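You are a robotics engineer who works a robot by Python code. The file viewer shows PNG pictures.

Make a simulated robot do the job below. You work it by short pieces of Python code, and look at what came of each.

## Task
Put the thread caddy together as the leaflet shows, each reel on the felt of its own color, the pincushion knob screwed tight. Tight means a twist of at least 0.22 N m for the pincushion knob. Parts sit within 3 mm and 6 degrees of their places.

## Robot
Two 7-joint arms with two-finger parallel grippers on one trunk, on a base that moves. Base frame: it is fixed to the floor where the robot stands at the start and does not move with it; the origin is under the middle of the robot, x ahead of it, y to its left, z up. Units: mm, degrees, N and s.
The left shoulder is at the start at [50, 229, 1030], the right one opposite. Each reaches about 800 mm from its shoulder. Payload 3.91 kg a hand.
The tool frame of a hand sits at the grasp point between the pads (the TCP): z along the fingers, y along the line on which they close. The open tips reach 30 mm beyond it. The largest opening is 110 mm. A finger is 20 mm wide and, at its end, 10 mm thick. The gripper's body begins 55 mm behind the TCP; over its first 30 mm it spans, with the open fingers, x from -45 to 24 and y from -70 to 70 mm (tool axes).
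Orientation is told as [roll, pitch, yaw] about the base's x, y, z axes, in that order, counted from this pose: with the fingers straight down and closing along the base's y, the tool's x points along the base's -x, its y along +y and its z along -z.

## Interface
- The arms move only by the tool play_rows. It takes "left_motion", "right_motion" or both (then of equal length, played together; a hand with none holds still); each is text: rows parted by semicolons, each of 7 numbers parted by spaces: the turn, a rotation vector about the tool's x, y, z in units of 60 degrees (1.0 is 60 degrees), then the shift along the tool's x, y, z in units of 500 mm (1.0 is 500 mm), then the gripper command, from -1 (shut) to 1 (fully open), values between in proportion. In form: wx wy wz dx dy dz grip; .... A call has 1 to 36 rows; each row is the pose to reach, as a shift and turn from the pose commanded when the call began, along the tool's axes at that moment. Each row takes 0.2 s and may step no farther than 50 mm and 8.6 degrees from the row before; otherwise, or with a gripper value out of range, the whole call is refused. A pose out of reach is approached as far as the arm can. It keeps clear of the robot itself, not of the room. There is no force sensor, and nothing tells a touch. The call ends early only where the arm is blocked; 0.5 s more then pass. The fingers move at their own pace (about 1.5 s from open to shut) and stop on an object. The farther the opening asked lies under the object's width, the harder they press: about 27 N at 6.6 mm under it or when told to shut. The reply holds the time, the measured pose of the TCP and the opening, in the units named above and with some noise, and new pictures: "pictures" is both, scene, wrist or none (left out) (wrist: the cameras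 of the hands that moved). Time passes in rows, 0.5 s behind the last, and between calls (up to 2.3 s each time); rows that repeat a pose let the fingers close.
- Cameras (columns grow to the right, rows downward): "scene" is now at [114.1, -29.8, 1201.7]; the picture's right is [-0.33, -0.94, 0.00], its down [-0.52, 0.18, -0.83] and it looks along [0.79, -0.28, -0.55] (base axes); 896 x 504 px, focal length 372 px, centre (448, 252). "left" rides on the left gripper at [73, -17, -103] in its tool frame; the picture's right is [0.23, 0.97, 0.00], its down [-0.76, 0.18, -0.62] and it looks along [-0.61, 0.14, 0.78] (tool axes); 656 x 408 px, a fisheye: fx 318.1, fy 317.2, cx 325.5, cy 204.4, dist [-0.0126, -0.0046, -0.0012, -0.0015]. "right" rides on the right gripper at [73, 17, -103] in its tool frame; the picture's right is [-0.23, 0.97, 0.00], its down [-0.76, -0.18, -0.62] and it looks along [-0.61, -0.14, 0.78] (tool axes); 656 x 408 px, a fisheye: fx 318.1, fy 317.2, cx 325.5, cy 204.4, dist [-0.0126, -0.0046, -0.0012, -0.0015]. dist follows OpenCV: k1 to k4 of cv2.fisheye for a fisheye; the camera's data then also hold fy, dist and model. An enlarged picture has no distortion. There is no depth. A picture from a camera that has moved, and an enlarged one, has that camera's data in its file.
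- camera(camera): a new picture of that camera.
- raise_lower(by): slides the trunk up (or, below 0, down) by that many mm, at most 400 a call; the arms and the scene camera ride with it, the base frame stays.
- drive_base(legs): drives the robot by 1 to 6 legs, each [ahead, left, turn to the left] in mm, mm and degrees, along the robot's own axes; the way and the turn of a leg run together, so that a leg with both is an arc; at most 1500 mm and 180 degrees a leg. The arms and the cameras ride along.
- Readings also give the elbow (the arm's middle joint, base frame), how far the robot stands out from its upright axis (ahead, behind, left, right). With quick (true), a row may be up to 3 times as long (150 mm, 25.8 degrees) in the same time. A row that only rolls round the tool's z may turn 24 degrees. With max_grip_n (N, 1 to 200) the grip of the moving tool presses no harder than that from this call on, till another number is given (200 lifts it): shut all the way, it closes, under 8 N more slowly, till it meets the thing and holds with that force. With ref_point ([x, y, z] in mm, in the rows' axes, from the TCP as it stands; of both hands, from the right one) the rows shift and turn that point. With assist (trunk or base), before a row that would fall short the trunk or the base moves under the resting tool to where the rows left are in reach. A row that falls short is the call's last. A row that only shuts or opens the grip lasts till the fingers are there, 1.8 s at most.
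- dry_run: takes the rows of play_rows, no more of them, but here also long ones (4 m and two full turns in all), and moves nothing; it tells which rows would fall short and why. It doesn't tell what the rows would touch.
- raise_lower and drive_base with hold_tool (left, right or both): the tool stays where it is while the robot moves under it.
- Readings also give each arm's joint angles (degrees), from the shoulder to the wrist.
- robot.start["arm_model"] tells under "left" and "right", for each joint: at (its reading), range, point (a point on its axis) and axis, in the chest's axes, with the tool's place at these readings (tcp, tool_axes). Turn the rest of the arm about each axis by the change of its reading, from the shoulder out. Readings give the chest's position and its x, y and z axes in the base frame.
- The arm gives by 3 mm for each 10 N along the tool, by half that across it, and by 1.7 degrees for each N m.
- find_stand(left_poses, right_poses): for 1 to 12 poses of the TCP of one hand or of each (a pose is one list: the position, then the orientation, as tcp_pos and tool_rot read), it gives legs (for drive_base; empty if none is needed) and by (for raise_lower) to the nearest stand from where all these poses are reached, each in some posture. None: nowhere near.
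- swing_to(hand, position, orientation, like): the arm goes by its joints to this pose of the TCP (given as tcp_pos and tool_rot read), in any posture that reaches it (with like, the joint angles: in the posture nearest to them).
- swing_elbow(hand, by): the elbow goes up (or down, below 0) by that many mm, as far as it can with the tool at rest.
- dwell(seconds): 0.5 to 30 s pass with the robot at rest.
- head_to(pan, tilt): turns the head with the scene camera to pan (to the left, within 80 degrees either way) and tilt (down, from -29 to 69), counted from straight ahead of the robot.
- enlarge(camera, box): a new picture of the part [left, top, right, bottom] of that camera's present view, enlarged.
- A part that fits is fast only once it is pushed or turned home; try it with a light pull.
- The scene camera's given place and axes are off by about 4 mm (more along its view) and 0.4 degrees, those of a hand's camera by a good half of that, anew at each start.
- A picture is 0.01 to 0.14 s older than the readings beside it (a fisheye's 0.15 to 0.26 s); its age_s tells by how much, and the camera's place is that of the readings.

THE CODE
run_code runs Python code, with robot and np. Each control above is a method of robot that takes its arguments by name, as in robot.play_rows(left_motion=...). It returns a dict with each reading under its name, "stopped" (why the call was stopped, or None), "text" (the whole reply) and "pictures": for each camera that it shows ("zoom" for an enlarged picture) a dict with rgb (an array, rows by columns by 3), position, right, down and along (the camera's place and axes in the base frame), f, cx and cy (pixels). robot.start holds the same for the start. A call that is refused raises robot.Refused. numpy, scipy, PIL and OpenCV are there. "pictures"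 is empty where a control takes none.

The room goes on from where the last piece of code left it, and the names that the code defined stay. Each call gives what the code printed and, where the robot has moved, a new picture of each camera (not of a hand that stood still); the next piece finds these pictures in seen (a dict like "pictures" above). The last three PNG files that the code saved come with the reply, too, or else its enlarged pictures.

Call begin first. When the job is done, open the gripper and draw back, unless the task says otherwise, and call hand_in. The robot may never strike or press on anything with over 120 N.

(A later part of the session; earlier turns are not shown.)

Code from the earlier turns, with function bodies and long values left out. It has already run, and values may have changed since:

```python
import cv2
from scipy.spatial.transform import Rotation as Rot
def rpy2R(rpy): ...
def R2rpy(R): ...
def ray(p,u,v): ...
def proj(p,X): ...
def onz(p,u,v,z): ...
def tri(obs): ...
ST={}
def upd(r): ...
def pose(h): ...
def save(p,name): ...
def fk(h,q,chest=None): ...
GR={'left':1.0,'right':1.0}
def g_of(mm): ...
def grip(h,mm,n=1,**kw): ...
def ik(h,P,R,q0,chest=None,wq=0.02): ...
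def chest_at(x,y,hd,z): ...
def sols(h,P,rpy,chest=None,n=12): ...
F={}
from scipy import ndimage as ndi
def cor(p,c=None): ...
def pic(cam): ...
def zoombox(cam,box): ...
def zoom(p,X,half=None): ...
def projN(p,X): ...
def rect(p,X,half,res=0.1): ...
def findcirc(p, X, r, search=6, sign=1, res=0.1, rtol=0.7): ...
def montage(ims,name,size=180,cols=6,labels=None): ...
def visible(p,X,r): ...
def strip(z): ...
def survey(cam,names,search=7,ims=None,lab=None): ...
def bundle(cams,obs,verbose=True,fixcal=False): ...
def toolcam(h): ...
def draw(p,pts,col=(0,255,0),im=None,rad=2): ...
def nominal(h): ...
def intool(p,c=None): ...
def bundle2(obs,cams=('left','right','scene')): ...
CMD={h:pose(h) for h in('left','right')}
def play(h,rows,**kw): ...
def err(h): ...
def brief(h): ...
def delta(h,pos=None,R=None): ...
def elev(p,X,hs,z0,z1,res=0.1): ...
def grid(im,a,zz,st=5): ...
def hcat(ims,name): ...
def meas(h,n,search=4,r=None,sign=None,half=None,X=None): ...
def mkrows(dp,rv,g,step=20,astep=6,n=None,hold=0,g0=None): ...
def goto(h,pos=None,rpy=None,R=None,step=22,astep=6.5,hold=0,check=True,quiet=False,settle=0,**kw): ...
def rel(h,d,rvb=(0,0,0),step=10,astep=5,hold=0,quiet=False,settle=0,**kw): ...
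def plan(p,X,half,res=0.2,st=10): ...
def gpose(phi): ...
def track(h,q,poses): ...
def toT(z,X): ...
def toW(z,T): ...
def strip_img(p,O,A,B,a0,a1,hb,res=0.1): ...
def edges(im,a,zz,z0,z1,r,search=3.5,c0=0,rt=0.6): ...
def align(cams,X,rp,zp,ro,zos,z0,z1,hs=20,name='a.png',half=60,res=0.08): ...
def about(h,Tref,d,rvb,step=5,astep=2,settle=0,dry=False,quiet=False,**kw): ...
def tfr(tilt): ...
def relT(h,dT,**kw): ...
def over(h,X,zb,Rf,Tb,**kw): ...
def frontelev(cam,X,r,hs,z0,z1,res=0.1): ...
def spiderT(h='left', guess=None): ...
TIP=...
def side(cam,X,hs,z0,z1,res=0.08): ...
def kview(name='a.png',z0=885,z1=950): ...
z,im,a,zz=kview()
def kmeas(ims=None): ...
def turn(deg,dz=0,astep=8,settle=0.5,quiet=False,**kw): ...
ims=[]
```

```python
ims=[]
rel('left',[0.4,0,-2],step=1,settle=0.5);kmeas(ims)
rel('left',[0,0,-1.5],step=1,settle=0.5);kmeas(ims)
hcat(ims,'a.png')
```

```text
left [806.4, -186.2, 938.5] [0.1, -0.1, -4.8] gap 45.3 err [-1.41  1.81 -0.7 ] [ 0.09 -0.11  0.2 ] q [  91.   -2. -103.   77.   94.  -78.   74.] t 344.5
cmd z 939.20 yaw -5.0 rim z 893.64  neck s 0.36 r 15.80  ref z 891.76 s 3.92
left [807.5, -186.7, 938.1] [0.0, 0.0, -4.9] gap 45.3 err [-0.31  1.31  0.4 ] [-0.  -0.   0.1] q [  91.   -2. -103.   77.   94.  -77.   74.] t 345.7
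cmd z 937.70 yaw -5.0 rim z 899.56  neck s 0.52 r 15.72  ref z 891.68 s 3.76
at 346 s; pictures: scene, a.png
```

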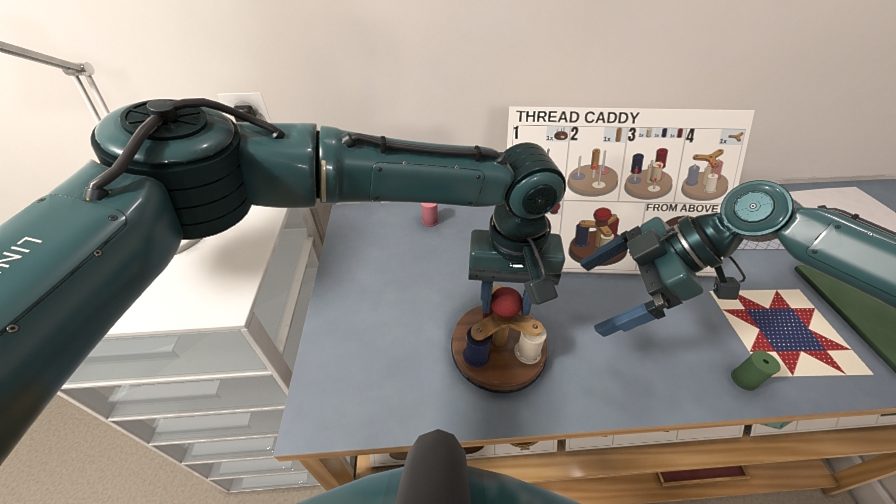

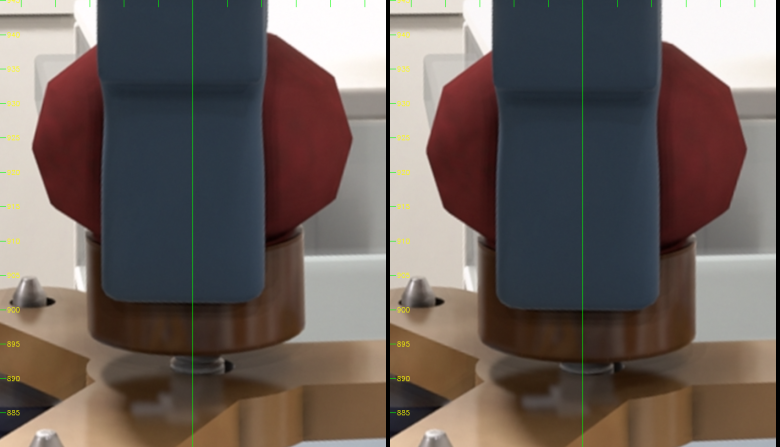

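```python
ZL=[893.0]
def kmeas(ims=None):
    z,im,a,zz=kview(z0=880,z1=945)
    g=ndi.gaussian_filter(im.astype(float).sum(-1),1.5)
    cols=(a>-3)&(a<5);pr=g[:,cols].mean(1);k=(zz>885)&(zz<ZL[-1]+1.5)
    d2=ndi.gaussian_filter1d(pr,5,order=2);zl=zz[k][d2[k].argmax()]
    cn=edges(im,a,zz,zl+6,zl+12,15.8,3,rt=0.4)
    red=(im[...,0].astype(int)>1.7*im[...,1].astype(int))&(im[...,0]>45)&(np.abs(im[...,1].astype(int)-im[...,2])<9)
    red=ndi.binary_opening(red,iterations=2);eq=[]
    for sg in(-1,1):
        ii,jj=np.nonzero(red&(zz[:,None]>908));
        if len(ii): m=(sg*a[jj])>(sg*a[jj]).max()-0.35;eq.append((round(a[jj][m].mean(),2),round(zz[ii][m].mean(),2)))
    zr=zoom(pic('right'),TIP['R'],45);i2,s2,a2,z2=elev(zr,TIP['R'],8,886,900,0.08)
    g2=ndi.gaussian_filter(i2.astype(float).sum(-1),1.5);i,j=np.unravel_index(g2[z2>889].argmin(),g2[z2>889].shape)
    print('cmd z %.2f yaw %.1f rim z %.2f  neck s %.2f r %.2f  ref z %.2f s %.2f'%(CMD['left'][0][2],R2rpy(CMD['left'][1])[2],zl,cn[0],cn[1],z2[i],a2[j]),'equator',np.array(eq).tolist())
    if ims is not None: ims.append(cv2.resize(grid(im,a,zz),None,fx=0.55,fy=0.55,interpolation=cv2.INTER_AREA))
    return zl
ims=[];kmeas(ims)
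rel('left',[0,0,-1.5],step=1,settle=0.5);kmeas(ims)
rel('left',[0,0,-1.0],step=1,settle=0.5);kmeas(ims)
hcat(ims,'a.png')
```

```text
cmd z 937.70 yaw -5.0 rim z 892.52  neck s 0.56 r 15.76  ref z 891.68 s 3.76 equator [[-22.36, 923.21], [23.47, 923.34]]
left [807.5, -186.7, 938.1] [0.1, 0.0, -4.9] gap 45.3 err [-0.31  1.31  1.9 ] [ 0.1  -0.01  0.1 ] q [  91.   -2. -103.   77.   94.  -78.   73.] t 346.9
cmd z 936.20 yaw -5.0 rim z 892.44  neck s 0.64 r 15.76  ref z 891.60 s 3.84 equator [[-22.28, 923.19], [23.55, 923.28]]
left [807.5, -186.7, 938.1] [0.1, -0.1, -4.9] gap 45.3 err [-0.31  1.31  2.9 ] [ 0.09 -0.11  0.1 ] q [  91.   -2. -103.   77.   94.  -78.   74.] t 348.1
cmd z 935.20 yaw -5.0 rim z 892.44  neck s 0.60 r 15.80  ref z 891.68 s 3.84 equator [[-22.36, 923.16], [23.48, 923.28]]
at 348 s; pictures: scene, a.png
```

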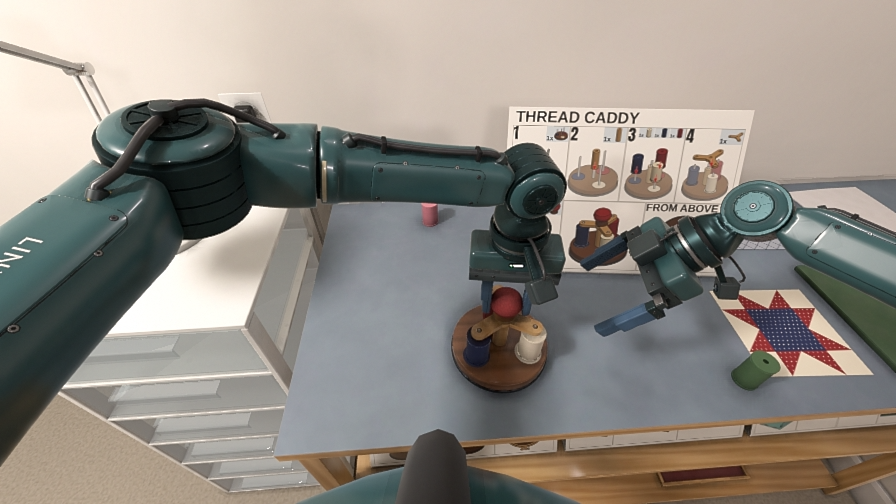

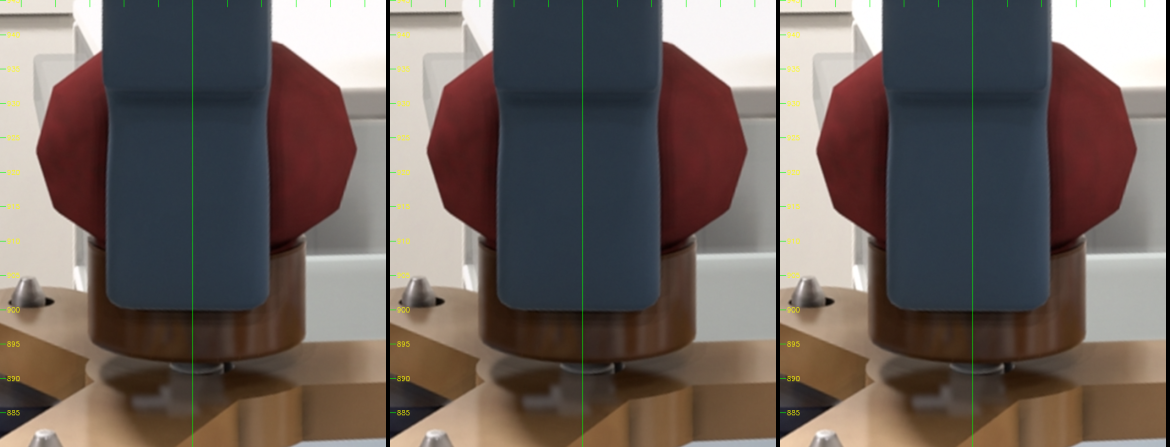

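```python
ims=[]
turn(90,-0.5,astep=6);ZL.append(kmeas(ims))
r=turn(130,0.3,astep=7);ZL.append(kmeas(ims));print([l for l in r['text'].split('\n') if 'allow' in l])
hcat(ims,'a.png')
```

```text
left [807.5, -186.8, 937.8] [-0.1, 0.0, -95.0] gap 45.3 err [-0.31  1.21  2.1 ] [ 0.01  0.1  -0.  ] q [ 88.  -2. -99.  77.  90. -80. -16.] t 352.9
cmd z 935.70 yaw -95.0 rim z 892.12  neck s 0.64 r 15.76  ref z 891.60 s 3.92 equator [[-21.31, 921.85], [22.02, 921.7]]
left [808.0, -187.7, 937.4] [-0.1, -0.2, 135.0] gap 45.3 err [0.19 0.31 2.  ] [ 0.21  0.07 -0.  ] q [  86.   -1.  -96.   76.   87.  -83. -147.] t 358.7
cmd z 935.40 yaw 135.0 rim z 891.72  neck s 0.72 r 15.68  ref z 891.60 s 3.92 equator [[-8.29, 934.57], [23.71, 922.26]]
["left joints allow a turn about the tool's z of: [20.0, -320.0]"]
at 359 s; pictures: scene, left, a.png
```

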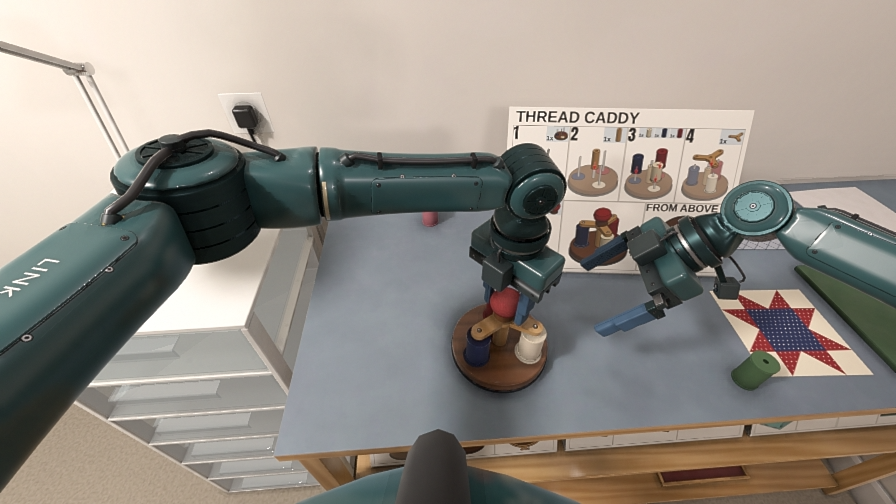

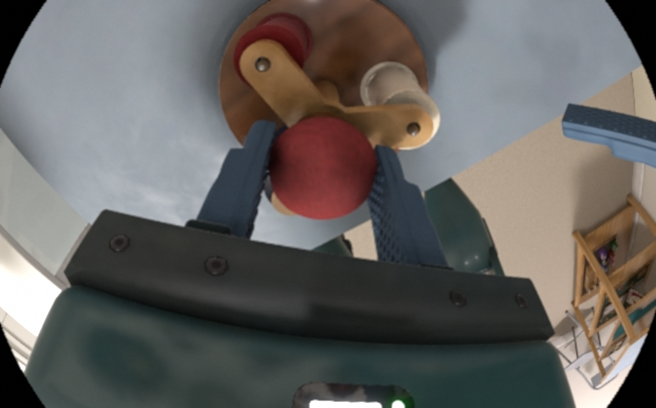

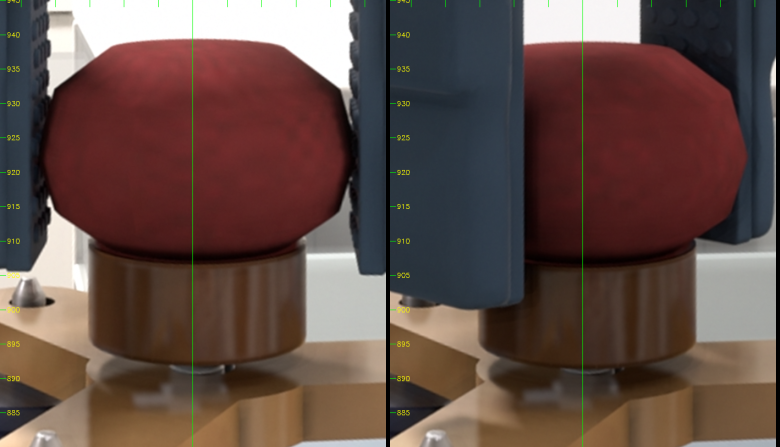

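```python
ims=[]
rel('left',[0,0,2.3],step=1,quiet=True)
grip('left',57,n=4)
turn(-310,0,astep=16)
ZL.append(kmeas(ims))
grip('left',49,n=2);grip('left',0,n=3)
turn(310,1.3,astep=12);ZL.append(kmeas(ims))
hcat(ims,'a.png')
```

```text
left [808.9, -189.6, 936.9] [-0.1, -0.3, 135.0] gap 56.9 err [ 1.09 -1.59 -0.8 ] [ 0.28  0.14 -0.  ] q [  86.   -2.  -96.   76.   87.  -83. -147.] t 360.8
left [805.5, -188.0, 936.9] [0.2, 0.2, 84.8] gap 56.9 err [-2.31  0.01 -0.8 ] [-0.18  0.22 -0.2 ] q [  91.   -2. -103.   77.   95.  -77.  163.] t 366.8
cmd z 937.70 yaw 85.0 rim z 891.72  neck s 1.08 r 15.40  ref z 891.68 s 3.92 equator [[-21.72, 921.51], [22.35, 921.62]]
left [805.5, -188.0, 936.9] [0.2, 0.2, 84.8] gap 48.7 err [-2.31  0.01 -0.8 ] [-0.18  0.22 -0.2 ] q [  91.   -2. -103.   77.   95.  -77.  163.] t 367.6
left [808.0, -187.3, 937.0] [0.1, 0.2, 84.8] gap 43.5 err [ 0.19  0.71 -0.7 ] [-0.19  0.12 -0.2 ] q [  91.   -2. -103.   77.   94.  -77.  163.] t 368.6
left [808.2, -186.7, 937.4] [-0.1, -0.1, 134.8] gap 43.5 err [0.39 1.31 1.  ] [ 0.14 -0.   -0.2 ] q [  85.   -1.  -95.   77.   86.  -84. -147.] t 376.3
cmd z 936.40 yaw 135.0 rim z 890.60  neck s 0.60 r 15.80  ref z 891.68 s 3.76 equator [[-7.48, 933.56], [23.63, 921.56]]
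at 376 s; pictures: scene, a.png
```

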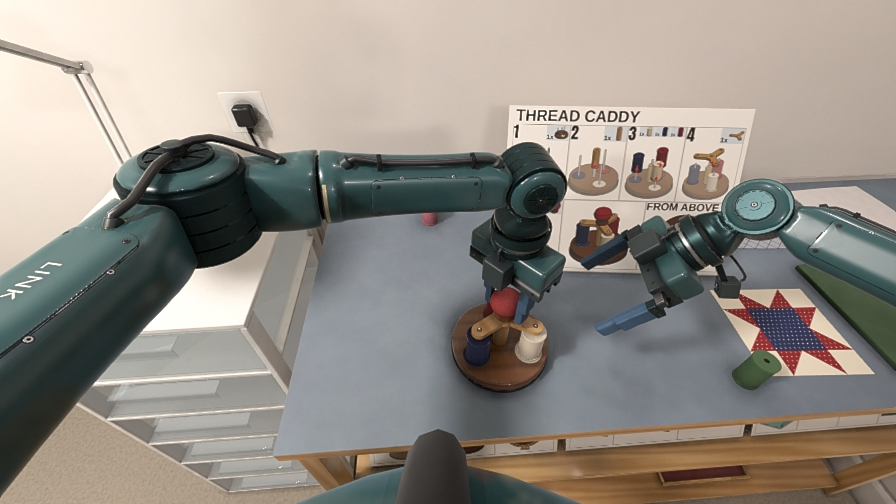

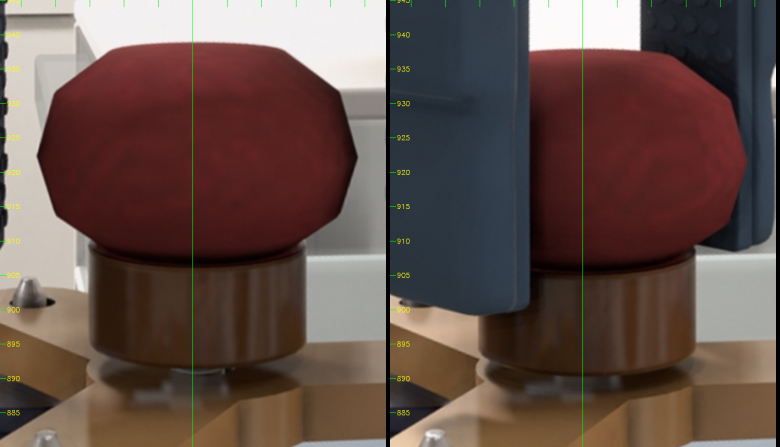

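```python
ims=[]
for k in range(2):
    grip('left',57,n=4)
    turn(-310,0,astep=16,quiet=True)
    grip('left',49,n=2);grip('left',0,n=3)
    turn(310,1.08,astep=12);ZL.append(kmeas(ims))
hcat(ims,'a.png')
```

```text
left [806.8, -188.1, 935.7] [-0.1, -0.1, 134.8] gap 57.3 err [-1.01 -0.09 -0.7 ] [ 0.14 -0.   -0.2 ] q [  85.   -2.  -95.   77.   86.  -84. -147.] t 377.4
left [806.9, -187.7, 935.7] [0.3, 0.0, 85.0] gap 48.4 err [-0.91  0.31 -0.7 ] [ 0.03  0.3  -0.  ] q [ 83.  -1. -92.  76.  83. -87. 163.] t 384.2
left [808.1, -188.6, 936.7] [0.3, 0.0, 85.0] gap 45.3 err [ 0.29 -0.59  0.3 ] [ 0.03  0.3  -0.  ] q [ 83.  -1. -92.  76.  83. -87. 163.] t 385.2
left [808.3, -188.6, 934.8] [0.0, 0.2, 134.9] gap 45.3 err [ 0.49 -0.59 -0.52] [-0.14 -0.14 -0.1 ] q [  86.   -1.  -97.   77.   88.  -82. -147.] t 392.8
cmd z 935.32 yaw 135.0 rim z 889.32  neck s 1.00 r 15.40  ref z 891.68 s 4.00 equator [[-7.55, 932.27], [23.71, 920.19]]
left [807.9, -187.7, 933.7] [0.3, -0.2, 134.9] gap 57.1 err [ 0.09  0.31 -1.62] [-0.07  0.35 -0.1 ] q [  86.   -1.  -97.   76.   88.  -83. -147.] t 393.9
left [809.3, -187.8, 933.6] [-0.1, 0.3, 85.1] gap 49.1 err [ 1.49  0.21 -1.72] [-0.31 -0.07  0.1 ] q [ 82.  -1. -92.  77.  82. -86. 163.] t 400.9
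left [809.7, -187.8, 933.6] [-0.1, 0.3, 85.1] gap 44.3 err [ 1.89  0.21 -1.72] [-0.31 -0.07  0.1 ] q [ 82.  -1. -92.  77.  82. -86. 163.] t 401.9
left [808.2, -187.6, 933.8] [0.1, -0.1, 134.7] gap 44.3 err [ 0.39  0.41 -0.44] [ 0.    0.14 -0.3 ] q [  86.   -1.  -96.   77.   87.  -83. -147.] t 409.5
cmd z 934.24 yaw 135.0 rim z 888.04  neck s 0.92 r 15.48  ref z 891.68 s 3.92 equator [[-8.22, 931.25], [23.71, 919.29]]
at 410 s; pictures: scene, left, a.png
```

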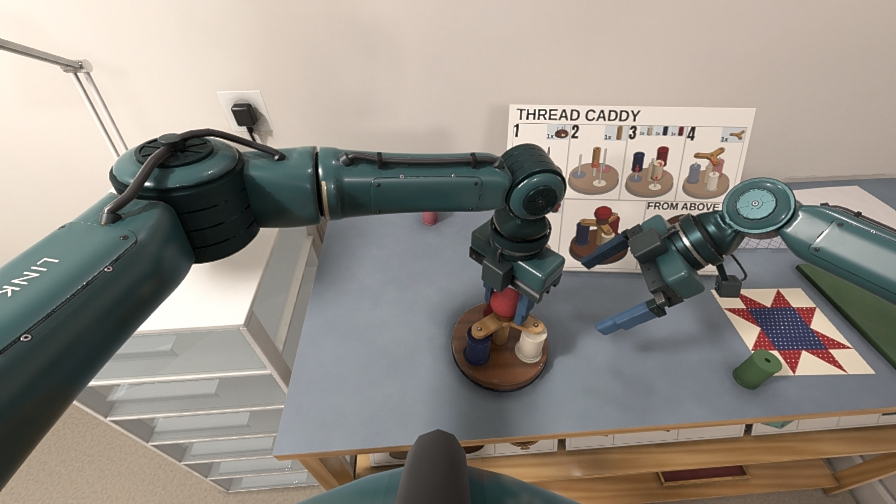

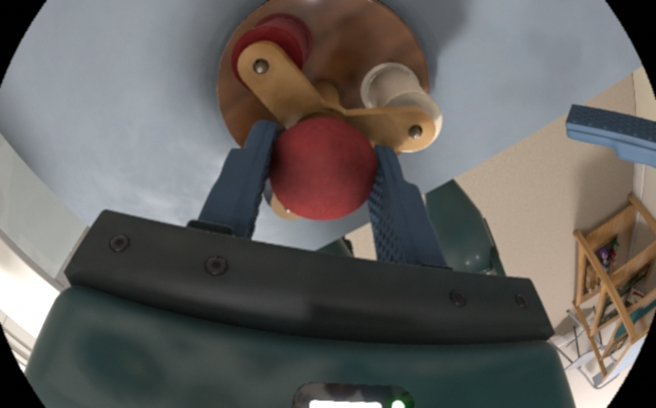

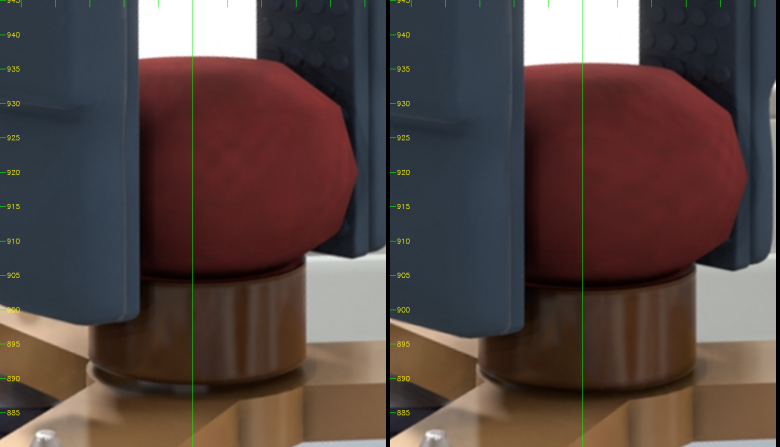

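```python
grip('left',57,n=4)
turn(-310,0,astep=16)
ZL.append(kmeas())
Rh=rpy2R([0,-50,64]);PH=np.array([*F['feltC'][:2],850.])-Rh@[0,0,18];print(PH)
back=-Rh[:,2].copy();back[2]=0;back/=np.linalg.norm(back)
print(track('right',ST['right_joint angles'],[(PH+back*70+[0,0,25],Rh),(PH,Rh)]))
GR['right']=g_of(54)
goto('right',PH+back*70+[0,0,25],R=Rh,step=12,settle=0.6)
p=pic('right');X=F['feltC'];z=zoom(p,X+[0,0,30],100);im,s,a,zz=elev(z,X,30,810,900,0.12)
print(s,edges(im,a,zz,840,865,17.2,4),toT(p,np.array([*X[:2],850.])),Rh.T@(back*-70-[0,0,25])+[0,0,18]);hcat([grid(im,a,zz)],'a.png')
```

```text
left [807.6, -187.9, 933.7] [0.1, -0.1, 134.7] gap 57.1 err [-0.21  0.11 -0.54] [ 0.    0.14 -0.3 ] q [  86.   -2.  -96.   76.   88.  -83. -147.] t 410.7
left [807.3, -187.0, 933.3] [0.1, 0.1, 84.8] gap 57.1 err [-0.51  1.01 -0.94] [-0.09  0.11 -0.2 ] q [ 82.  -1. -92.  77.  82. -87. 163.] t 416.8
cmd z 934.24 yaw 85.0 rim z 888.04  neck s 0.60 r 15.80  ref z 891.68 s 3.92 equator [[-22.02, 918.68], [22.59, 918.2]]
[ 780.73 -241.7   861.57]
[(array([ 38.,  76., -70., 121.,  96., -25., -41.]), np.float64(0.0), 23, array([ 483., -627., 1120.])), (array([ 40.,  62., -72., 115.,  75., -28., -22.]), np.float64(0.0), 24, array([ 532., -594., 1067.]))]
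right [750.8, -305.5, 886.3] [0.1, -50.0, 63.8] gap 54.5 err [ 0.75 -0.88 -0.27] [ 0.03  0.06 -0.12] q [ 37.  76. -69. 120.  95. -25. -40.] t 420.0
[ 0.86 -0.52  0.  ] (np.float64(0.08000000000003382), np.float64(17.37999999999998)) [-25.44   0.    87.1 ] [-25.84  -0.    87.69]
at 420 s; pictures: scene, right, left, a.png
```

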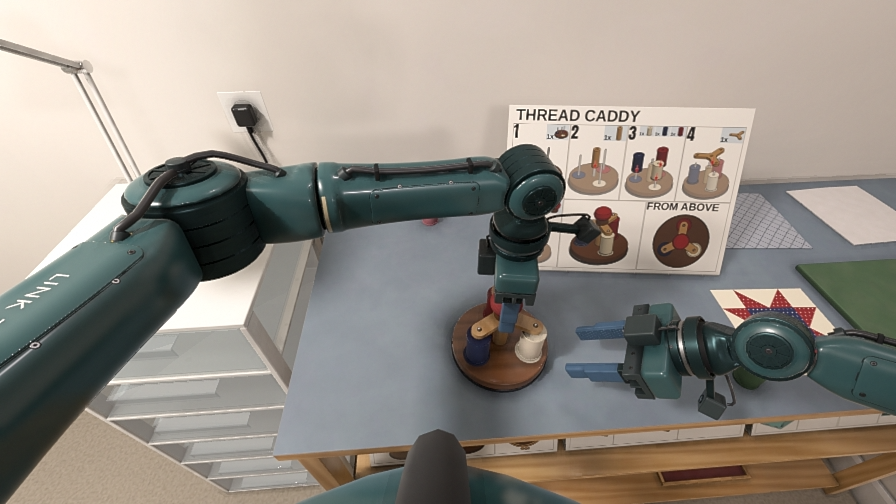

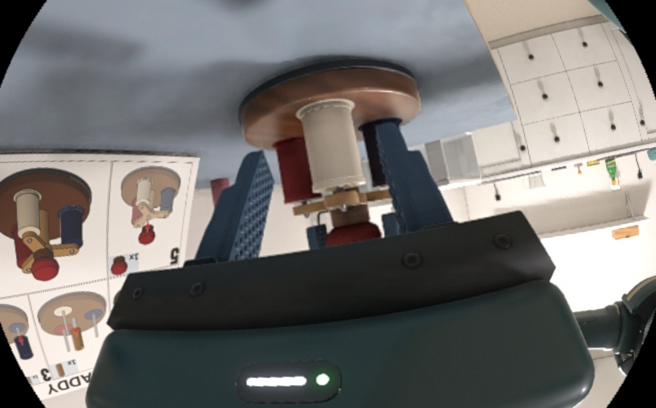

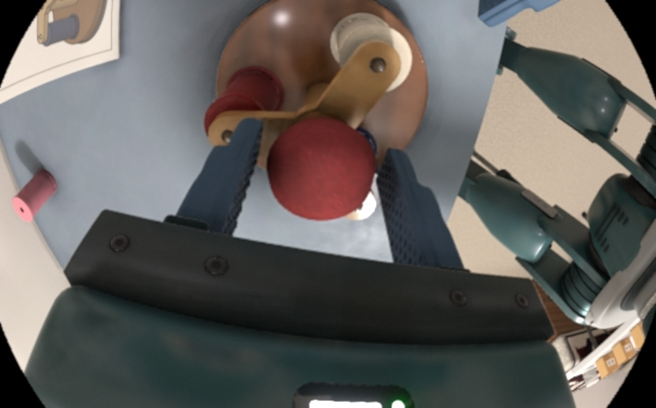

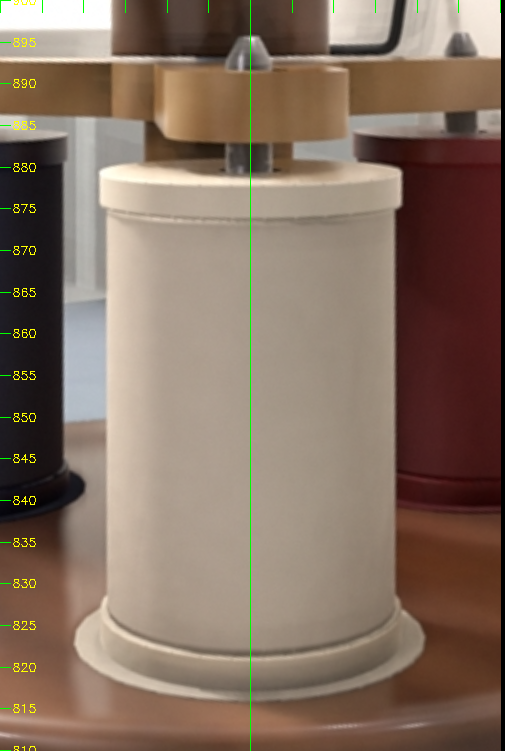

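```python
g0=frontelev('right',F['C'],16,22,875,912,0.05);print(pic('right')['position'])
goto('right',PH+back*20+[0,0,3],R=Rh,step=8)
goto('right',PH,R=Rh,step=4,settle=0.6)
p=pic('right');X=F['feltC'];z=zoom(p,X+[0,0,30],110);im,s,a,zz=elev(z,X,30,810,900,0.12)
e=edges(im,a,zz,862,872,17.2,4);T=toT(p,np.array([*X[:2],850.])+s*e[0]);print(e,T);hcat([g0,grid(im,a,zz)],'a.png')
```

```text
[ 676.17 -412.51  897.96]
right [771.9, -260.0, 864.9] [0.1, -50.0, 63.8] gap 54.5 err [-0.07 -0.32  0.33] [ 0.03  0.06 -0.12] q [ 38.  65. -70. 116.  80. -27. -26.] t 422.2
right [782.1, -241.4, 863.6] [0.1, -49.9, 63.9] gap 54.5 err [1.37 0.3  2.03] [-0.06  0.1  -0.02] q [ 39.  61. -70. 115.  75. -28. -22.] t 424.7
(np.float64(0.3200000000000358), np.float64(17.199999999999985)) [ 2.1  -0.79 18.04]
at 425 s; pictures: scene, right, a.png
```

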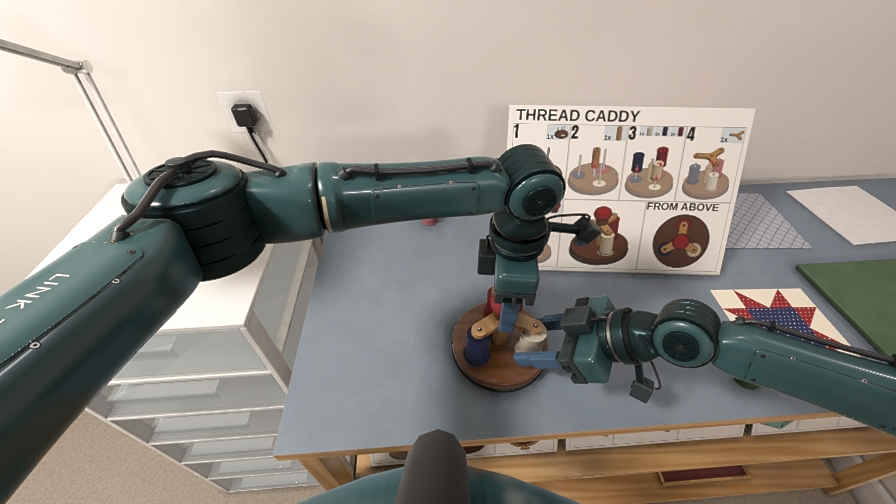

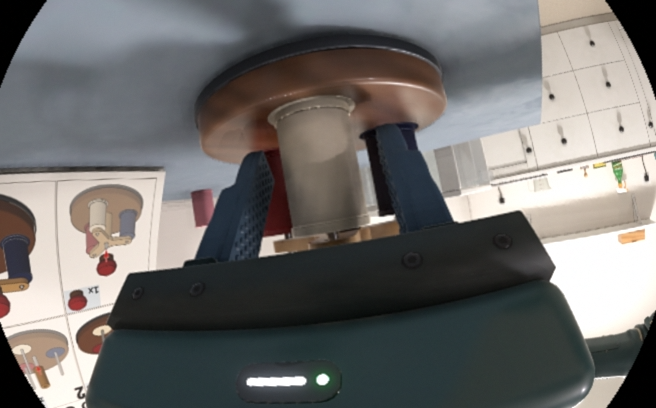

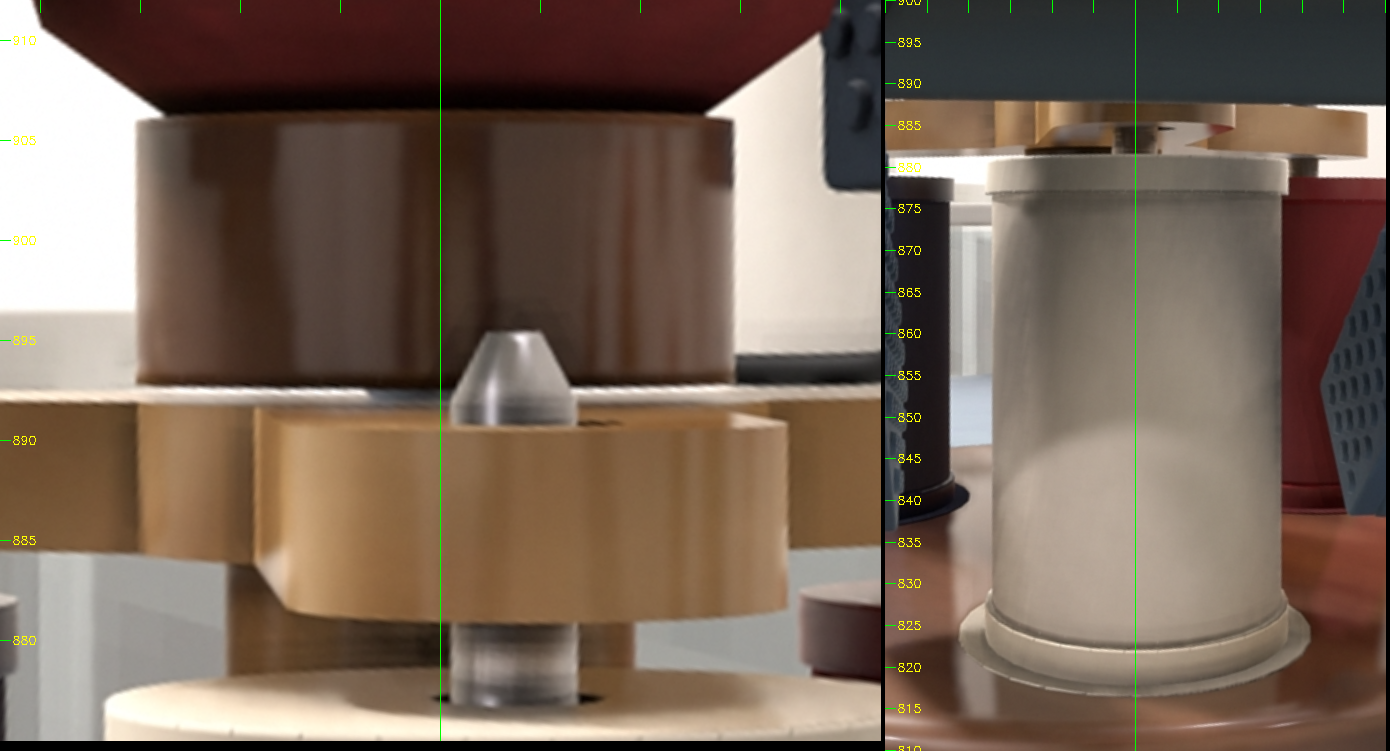

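```python
relT('right',[0,-0.7,0],quiet=True)
grip('right',40,n=2);grip('right',0,n=4)
grip('left',49,n=2);grip('left',0,n=4)
def dome():
    p=intool(pic('left'));z=intool(zoom(p,np.array([0,0,10.]),62))
    th=np.radians(np.arange(-180,180,0.5));r=np.arange(6,20.5,0.2);h=np.interp(r,[0,12.3,21,23.3],[16.8,15.7,9.3,0])
    P=np.stack([r[:,None]*np.cos(th),r[:,None]*np.sin(th),14.3-h[:,None]+0*th],-1)
    uv=projN(z,P).astype(np.float32);im=cv2.remap(z['rgb'],uv[...,0],uv[...,1],cv2.INTER_LINEAR)[...,0].astype(float)
    g=np.log(im+5);g=ndi.gaussian_filter(g,1.5,mode='wrap')-ndi.gaussian_filter(g,7,mode='nearest')
    return g,z
def slip(g1,g2,m=60):
    sl=slice(360-130,360+130);A=g1[8:-8,sl];cs=[]
    for s in range(-2*m,2*m+1):
        B=np.roll(g2,-s,1)[8:-8,sl];cs.append(((A-A.mean())*(B-B.mean())).sum()/A.std()/B.std()/A.size)
    cs=np.array(cs);k=int(cs.argmax());dk=0
    if 0<k<len(cs)-1: dk=0.5*(cs[k-1]-cs[k+1])/(cs[k-1]-2*cs[k]+cs[k+1])
    return round((k+dk-2*m)*0.5,2),round(cs[k],2)
def twist():
    _,Rk,_=fk('left',ST['left_joint angles']);e=Rot.from_matrix(Rk@CMD['left'][1].T).as_rotvec(degrees=True)[2]
    return round(err('left')[1][2],2),round(e,2)
DM=[dome()[0]]
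def mon():
    g,z=dome();s=slip(DM[-1],g);DM.append(g)
    print('yaw %.1f'%R2rpy(CMD['left'][1])[2],'twist(read,fk)',twist(),'slip',s,'gap',ST['left_finger_gap'],'right err',err('right')[0],'q7',ST['left_joint angles'][6]);return z,s
for k in range(4):
    turn(55,0.19,astep=7,quiet=True);z,s=mon()
hcat([z['rgb'],np.repeat(np.clip(np.vstack(DM[-3:])*4000+128,0,255).astype(np.uint8)[...,None],3,2)],'a.png')
```

```text
right [781.5, -241.5, 862.7] [0.0, -49.9, 63.9] gap 40.1 err [0.14 0.51 1.13] [-0.09  0.04 -0.1 ] q [ 39.  61. -70. 115.  76. -28. -23.] t 426.3
right [781.5, -241.5, 862.8] [-0.1, -50.0, 63.8] gap 34.7 err [0.14 0.51 1.23] [-0.03 -0.06 -0.28] q [ 39.  61. -70. 115.  76. -28. -23.] t 427.5
left [807.3, -187.0, 933.3] [0.1, 0.1, 84.8] gap 49.3 err [-0.51  1.01 -0.94] [-0.09  0.11 -0.2 ] q [ 82.  -1. -92.  77.  82. -87. 163.] t 428.3
left [807.7, -187.0, 933.3] [0.0, 0.1, 84.8] gap 44.6 err [-0.11  1.01 -0.94] [-0.1   0.01 -0.2 ] q [ 82.  -1. -92.  77.  82. -87. 163.] t 429.5
yaw 30.0 twist(read,fk) (np.float64(-0.1), np.float64(-0.15)) slip (np.float64(0.58), np.float64(0.25)) gap 44.6 right err [-0.06  0.61  1.23] q7 107.9
yaw -25.0 twist(read,fk) (np.float64(-0.1), np.float64(-0.15)) slip (np.float64(-0.06), np.float64(0.41)) gap 44.6 right err [0.14 0.61 1.23] q7 53.1
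yaw -80.0 twist(read,fk) (np.float64(-0.2), np.float64(-0.12)) slip (np.float64(-0.11), np.float64(0.88)) gap 44.4 right err [0.14 0.61 1.23] q7 -1.8
yaw -135.0 twist(read,fk) (np.float64(-0.1), np.float64(-0.15)) slip (np.float64(0.06), np.float64(0.53)) gap 44.4 right err [0.24 0.51 1.23] q7 -56.7
at 441 s; pictures: scene, right, left, a.png
```

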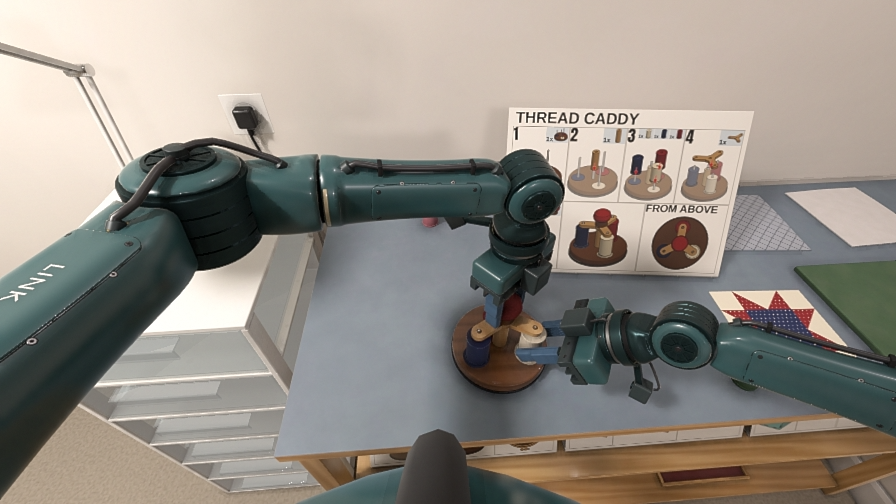

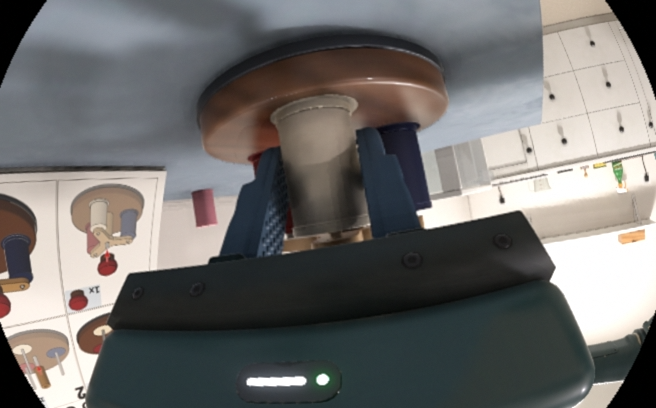

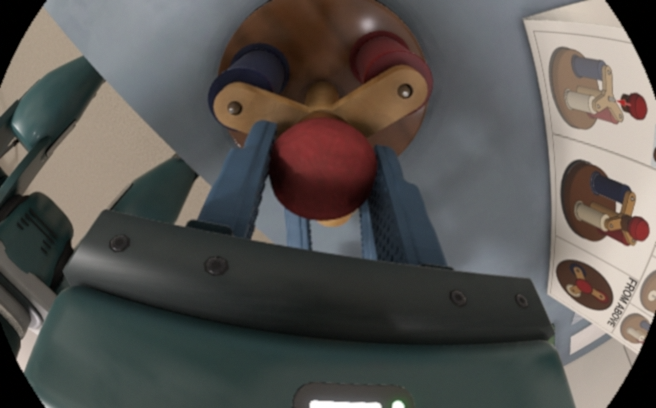

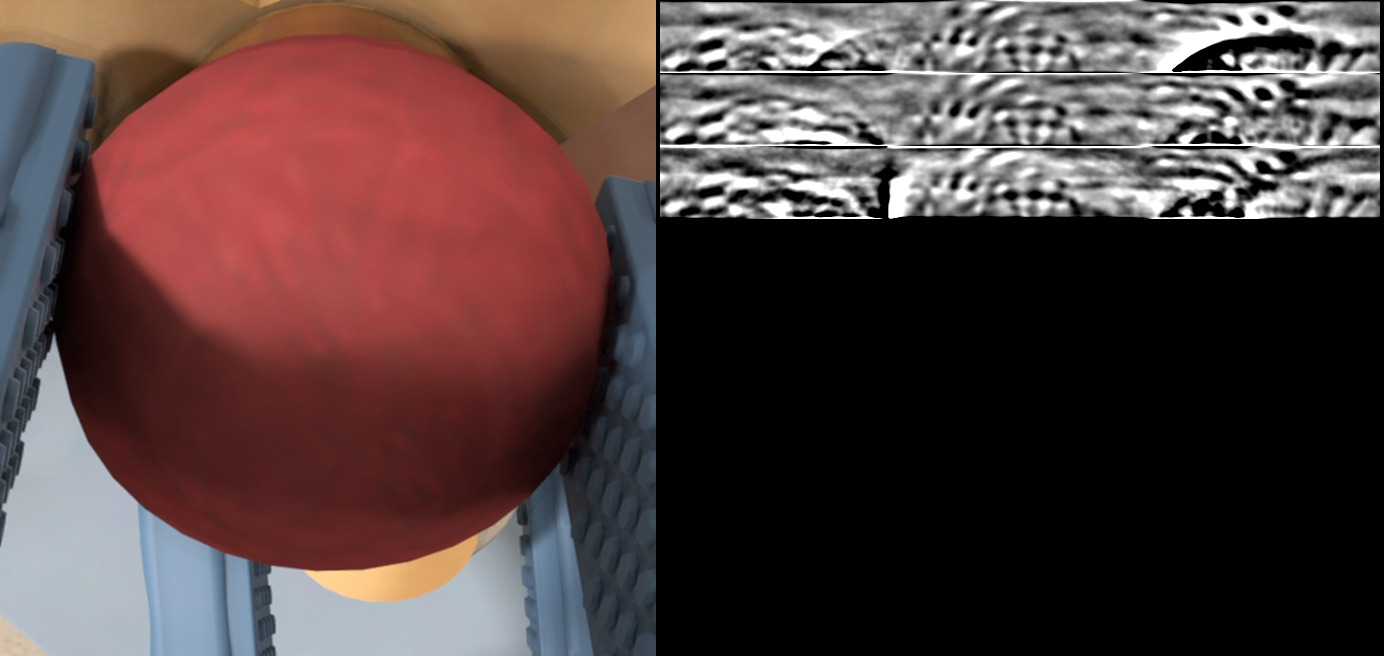

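```python
grip('left',57,n=4)
turn(-150,0,astep=14)
grip('left',49,n=2);grip('left',0,n=4)
DM.append(dome()[0])
turn(30,0.1,astep=6,quiet=True);z,s=mon()
for k in range(14):
    turn(8,0.03,astep=4,quiet=True);z,s=mon()
    if twist()[1]>0.1 or abs(s[0])>1.5: break
```

```text
left [805.7, -186.3, 932.1] [0.0, -0.1, -135.1] gap 57.7 err [-2.11  1.71 -1.38] [-0.07  0.07 -0.1 ] q [ 84.  -1. -96.  77.  86. -83. -57.] t 442.5
left [806.0, -186.2, 932.2] [0.2, -0.1, 14.9] gap 57.7 err [-1.81  1.81 -1.28] [ 0.22 -0.05 -0.1 ] q [ 82.  -1. -92.  77.  82. -86.  93.] t 446.4
left [806.0, -186.2, 932.2] [0.2, -0.1, 14.9] gap 49.3 err [-1.81  1.81 -1.28] [ 0.22 -0.05 -0.1 ] q [ 82.  -1. -92.  77.  82. -86.  93.] t 447.1
left [806.1, -186.3, 932.2] [0.1, -0.1, 14.9] gap 43.4 err [-1.71  1.71 -1.28] [ 0.12 -0.07 -0.1 ] q [ 82.  -1. -92.  77.  82. -86.  93.] t 448.3
yaw -15.0 twist(read,fk) (np.float64(-0.1), np.float64(0.0)) slip (np.float64(-0.7), np.float64(0.39)) gap 43.4 right err [0.04 0.51 1.23] q7 63.1
yaw -23.0 twist(read,fk) (np.float64(-0.1), np.float64(-0.11)) slip (np.float64(0.11), np.float64(0.92)) gap 43.4 right err [0.04 0.61 1.23] q7 55.0
yaw -31.0 twist(read,fk) (np.float64(0.0), np.float64(-0.09)) slip (np.float64(-0.17), np.float64(0.91)) gap 43.4 right err [0.14 0.61 1.23] q7 47.3
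yaw -39.0 twist(read,fk) (np.float64(-0.1), np.float64(0.01)) slip (np.float64(0.13), np.float64(0.91)) gap 43.4 right err [0.04 0.71 1.23] q7 39.4
yaw -47.0 twist(read,fk) (np.float64(0.3), np.float64(0.12)) slip (np.float64(-0.08), np.float64(0.92)) gap 43.4 right err [0.04 0.71 1.23] q7 31.5
at 457 s; pictures: scene, left, 899_zoom.png, 903_zoom.png, 907_zoom.png
```

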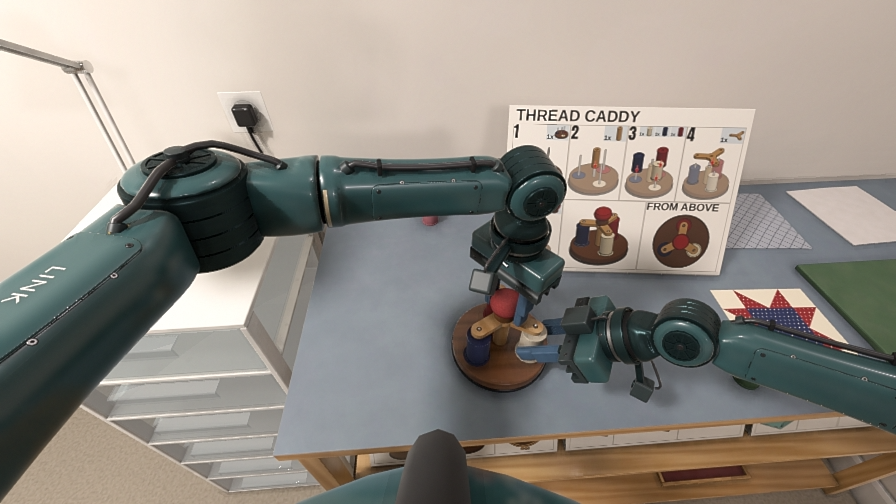

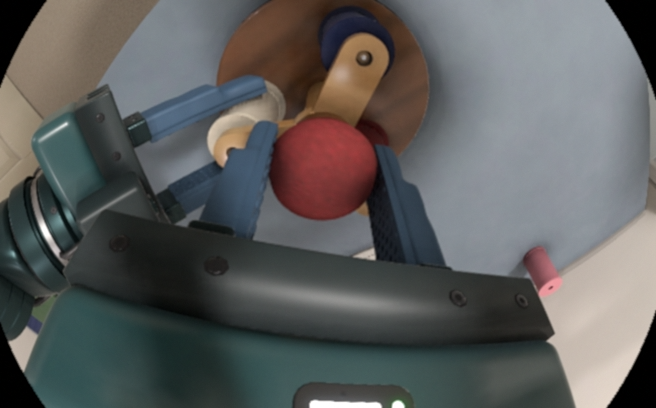

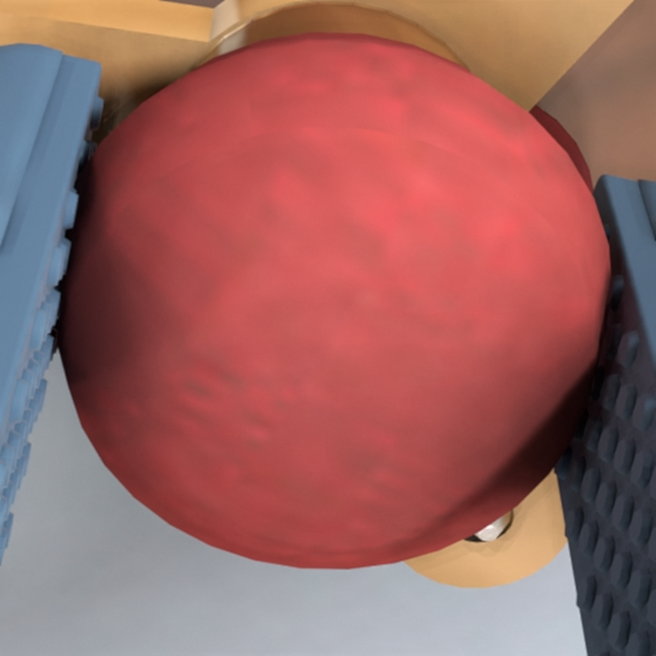

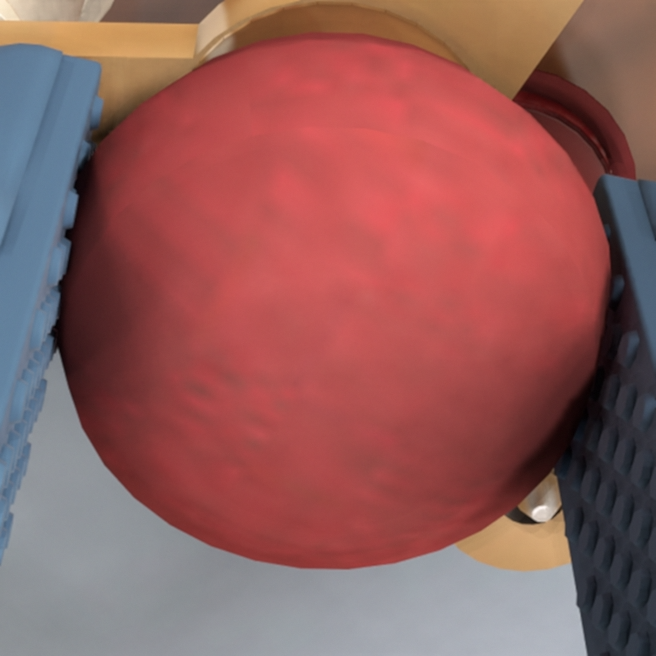

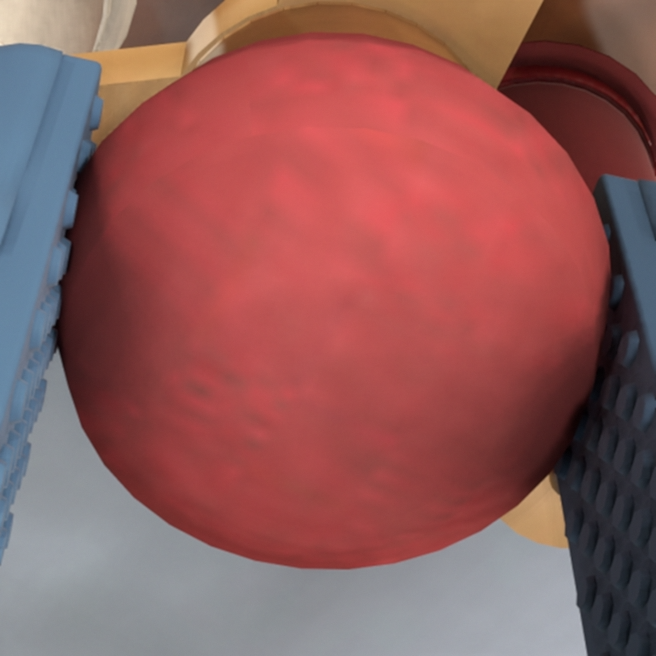

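```python
def baseyaw():
    p=pic('left');X=np.array([*F['feltB'][:2],892.]);z=zoom(p,X,45);c=findcirc(z,X,3.75,search=5,rtol=0.35)
    T=toT(z,c['X']);W=CMD['left'][1]@T
    print('   hole B azimuth %.2f radius %.2f score %.2f'%(np.degrees(np.arctan2(W[1],W[0])),np.hypot(*W[:2]),c['score']));return c['vis']
v=[baseyaw()]
for k in range(8):
    turn(4,0.0,astep=2,quiet=True);z,s=mon();v.append(baseyaw())
    if twist()[1]>0.65 or abs(s[0])>2: break
montage(v,'a.png',150,9)
```

```text
hole B azimuth 123.35 radius 46.80 score 1.00
yaw -51.0 twist(read,fk) (np.float64(-0.1), np.float64(-0.08)) slip (np.float64(-0.1), np.float64(0.95)) gap 43.4 right err [0.04 0.71 1.23] q7 27.3
   hole B azimuth 123.73 radius 47.07 score 1.00
yaw -55.0 twist(read,fk) (np.float64(0.5), np.float64(0.51)) slip (np.float64(-0.0), np.float64(0.96)) gap 43.4 right err [0.24 0.71 1.23] q7 23.9
   hole B azimuth 122.60 radius 46.69 score 1.00
yaw -59.0 twist(read,fk) (np.float64(0.3), np.float64(0.42)) slip (np.float64(0.05), np.float64(0.95)) gap 43.4 right err [0.24 0.71 1.23] q7 19.8
   hole B azimuth 122.67 radius 46.75 score 1.00
yaw -63.0 twist(read,fk) (np.float64(0.1), np.float64(0.3)) slip (np.float64(-0.02), np.float64(0.95)) gap 43.4 right err [0.04 0.71 1.23] q7 15.7
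   hole B azimuth 122.75 radius 46.81 score 1.00
yaw -67.0 twist(read,fk) (np.float64(0.5), np.float64(0.49)) slip (np.float64(0.02), np.float64(0.96)) gap 43.4 right err [0.24 0.71 1.23] q7 12.0
   hole B azimuth 122.35 radius 46.86 score 1.00
yaw -71.0 twist(read,fk) (np.float64(0.4), np.float64(0.39)) slip (np.float64(-0.05), np.float64(0.95)) gap 43.4 right err [0.14 0.71 1.23] q7 7.9
   hole B azimuth 122.46 radius 47.05 score 0.99
yaw -75.0 twist(read,fk) (np.float64(0.4), np.float64(0.3)) slip (np.float64(-0.16), np.float64(0.94)) gap 43.4 right err [0.24 0.71 1.23] q7 3.8
   hole B azimuth 122.38 radius 47.04 score 1.00
yaw -79.0 twist(read,fk) (np.float64(0.4), np.float64(0.5)) slip (np.float64(-0.08), np.float64(0.94)) gap 43.4 right err [0.04 0.71 1.23] q7 -0.1
   hole B azimuth 122.27 radius 47.03 score 1.00
at 469 s; pictures: scene, left, a.png
```

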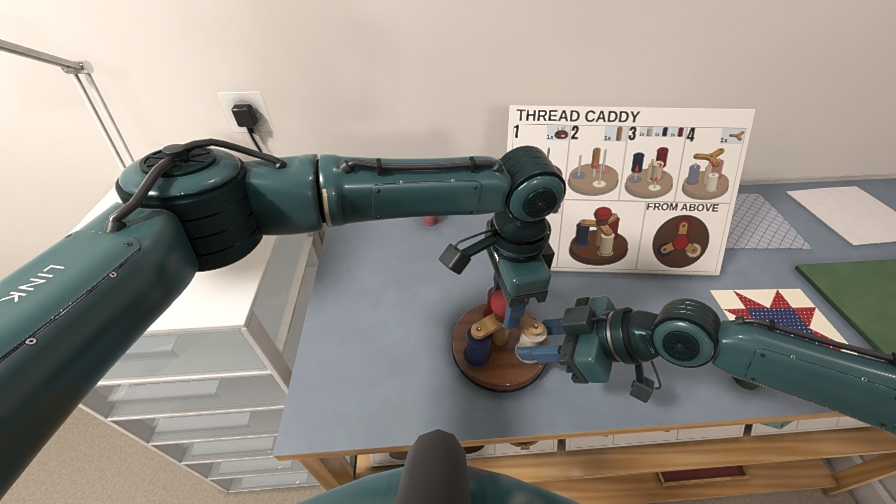

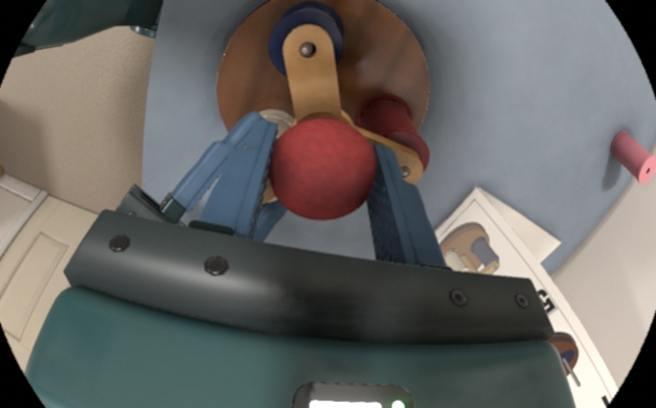

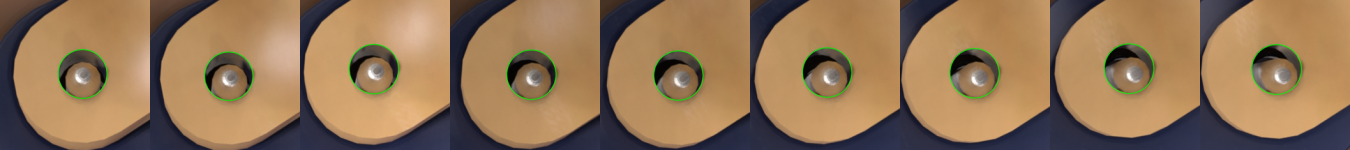

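```python
v=[]
for k in range(6):
    turn(8,0.02,astep=4,quiet=True);z,s=mon();v.append(baseyaw())
    if twist()[1]>0.75 or abs(s[0])>2: break
montage(v,'a.png',150,9)
```

```text
yaw -87.0 twist(read,fk) (np.float64(0.3), np.float64(0.09)) slip (np.float64(0.03), np.float64(0.92)) gap 43.4 right err [-0.06  0.71  1.23] q7 -8.5
   hole B azimuth 122.45 radius 47.08 score 1.00
yaw -95.0 twist(read,fk) (np.float64(0.5), np.float64(0.59)) slip (np.float64(-0.05), np.float64(0.93)) gap 43.4 right err [0.14 0.71 1.23] q7 -16.0
   hole B azimuth 121.90 radius 47.09 score 0.97
yaw -103.0 twist(read,fk) (np.float64(0.4), np.float64(0.4)) slip (np.float64(-0.1), np.float64(0.91)) gap 43.4 right err [0.04 0.71 1.23] q7 -24.3
   hole B azimuth 122.10 radius 47.02 score 0.95
yaw -111.0 twist(read,fk) (np.float64(0.5), np.float64(0.49)) slip (np.float64(-0.01), np.float64(0.9)) gap 43.4 right err [0.24 0.51 1.23] q7 -32.1
   hole B azimuth 121.88 radius 47.16 score 0.92
yaw -119.0 twist(read,fk) (np.float64(0.4), np.float64(0.59)) slip (np.float64(0.1), np.float64(0.91)) gap 43.4 right err [0.24 0.61 1.23] q7 -40.1
   hole B azimuth 121.78 radius 47.20 score 0.90
yaw -127.0 twist(read,fk) (np.float64(0.8), np.float64(0.72)) slip (np.float64(0.65), np.float64(0.87)) gap 43.4 right err [0.14 0.51 1.23] q7 -47.9
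   hole B azimuth 120.54 radius 47.08 score 0.84
at 478 s; pictures: scene, left, a.png
```

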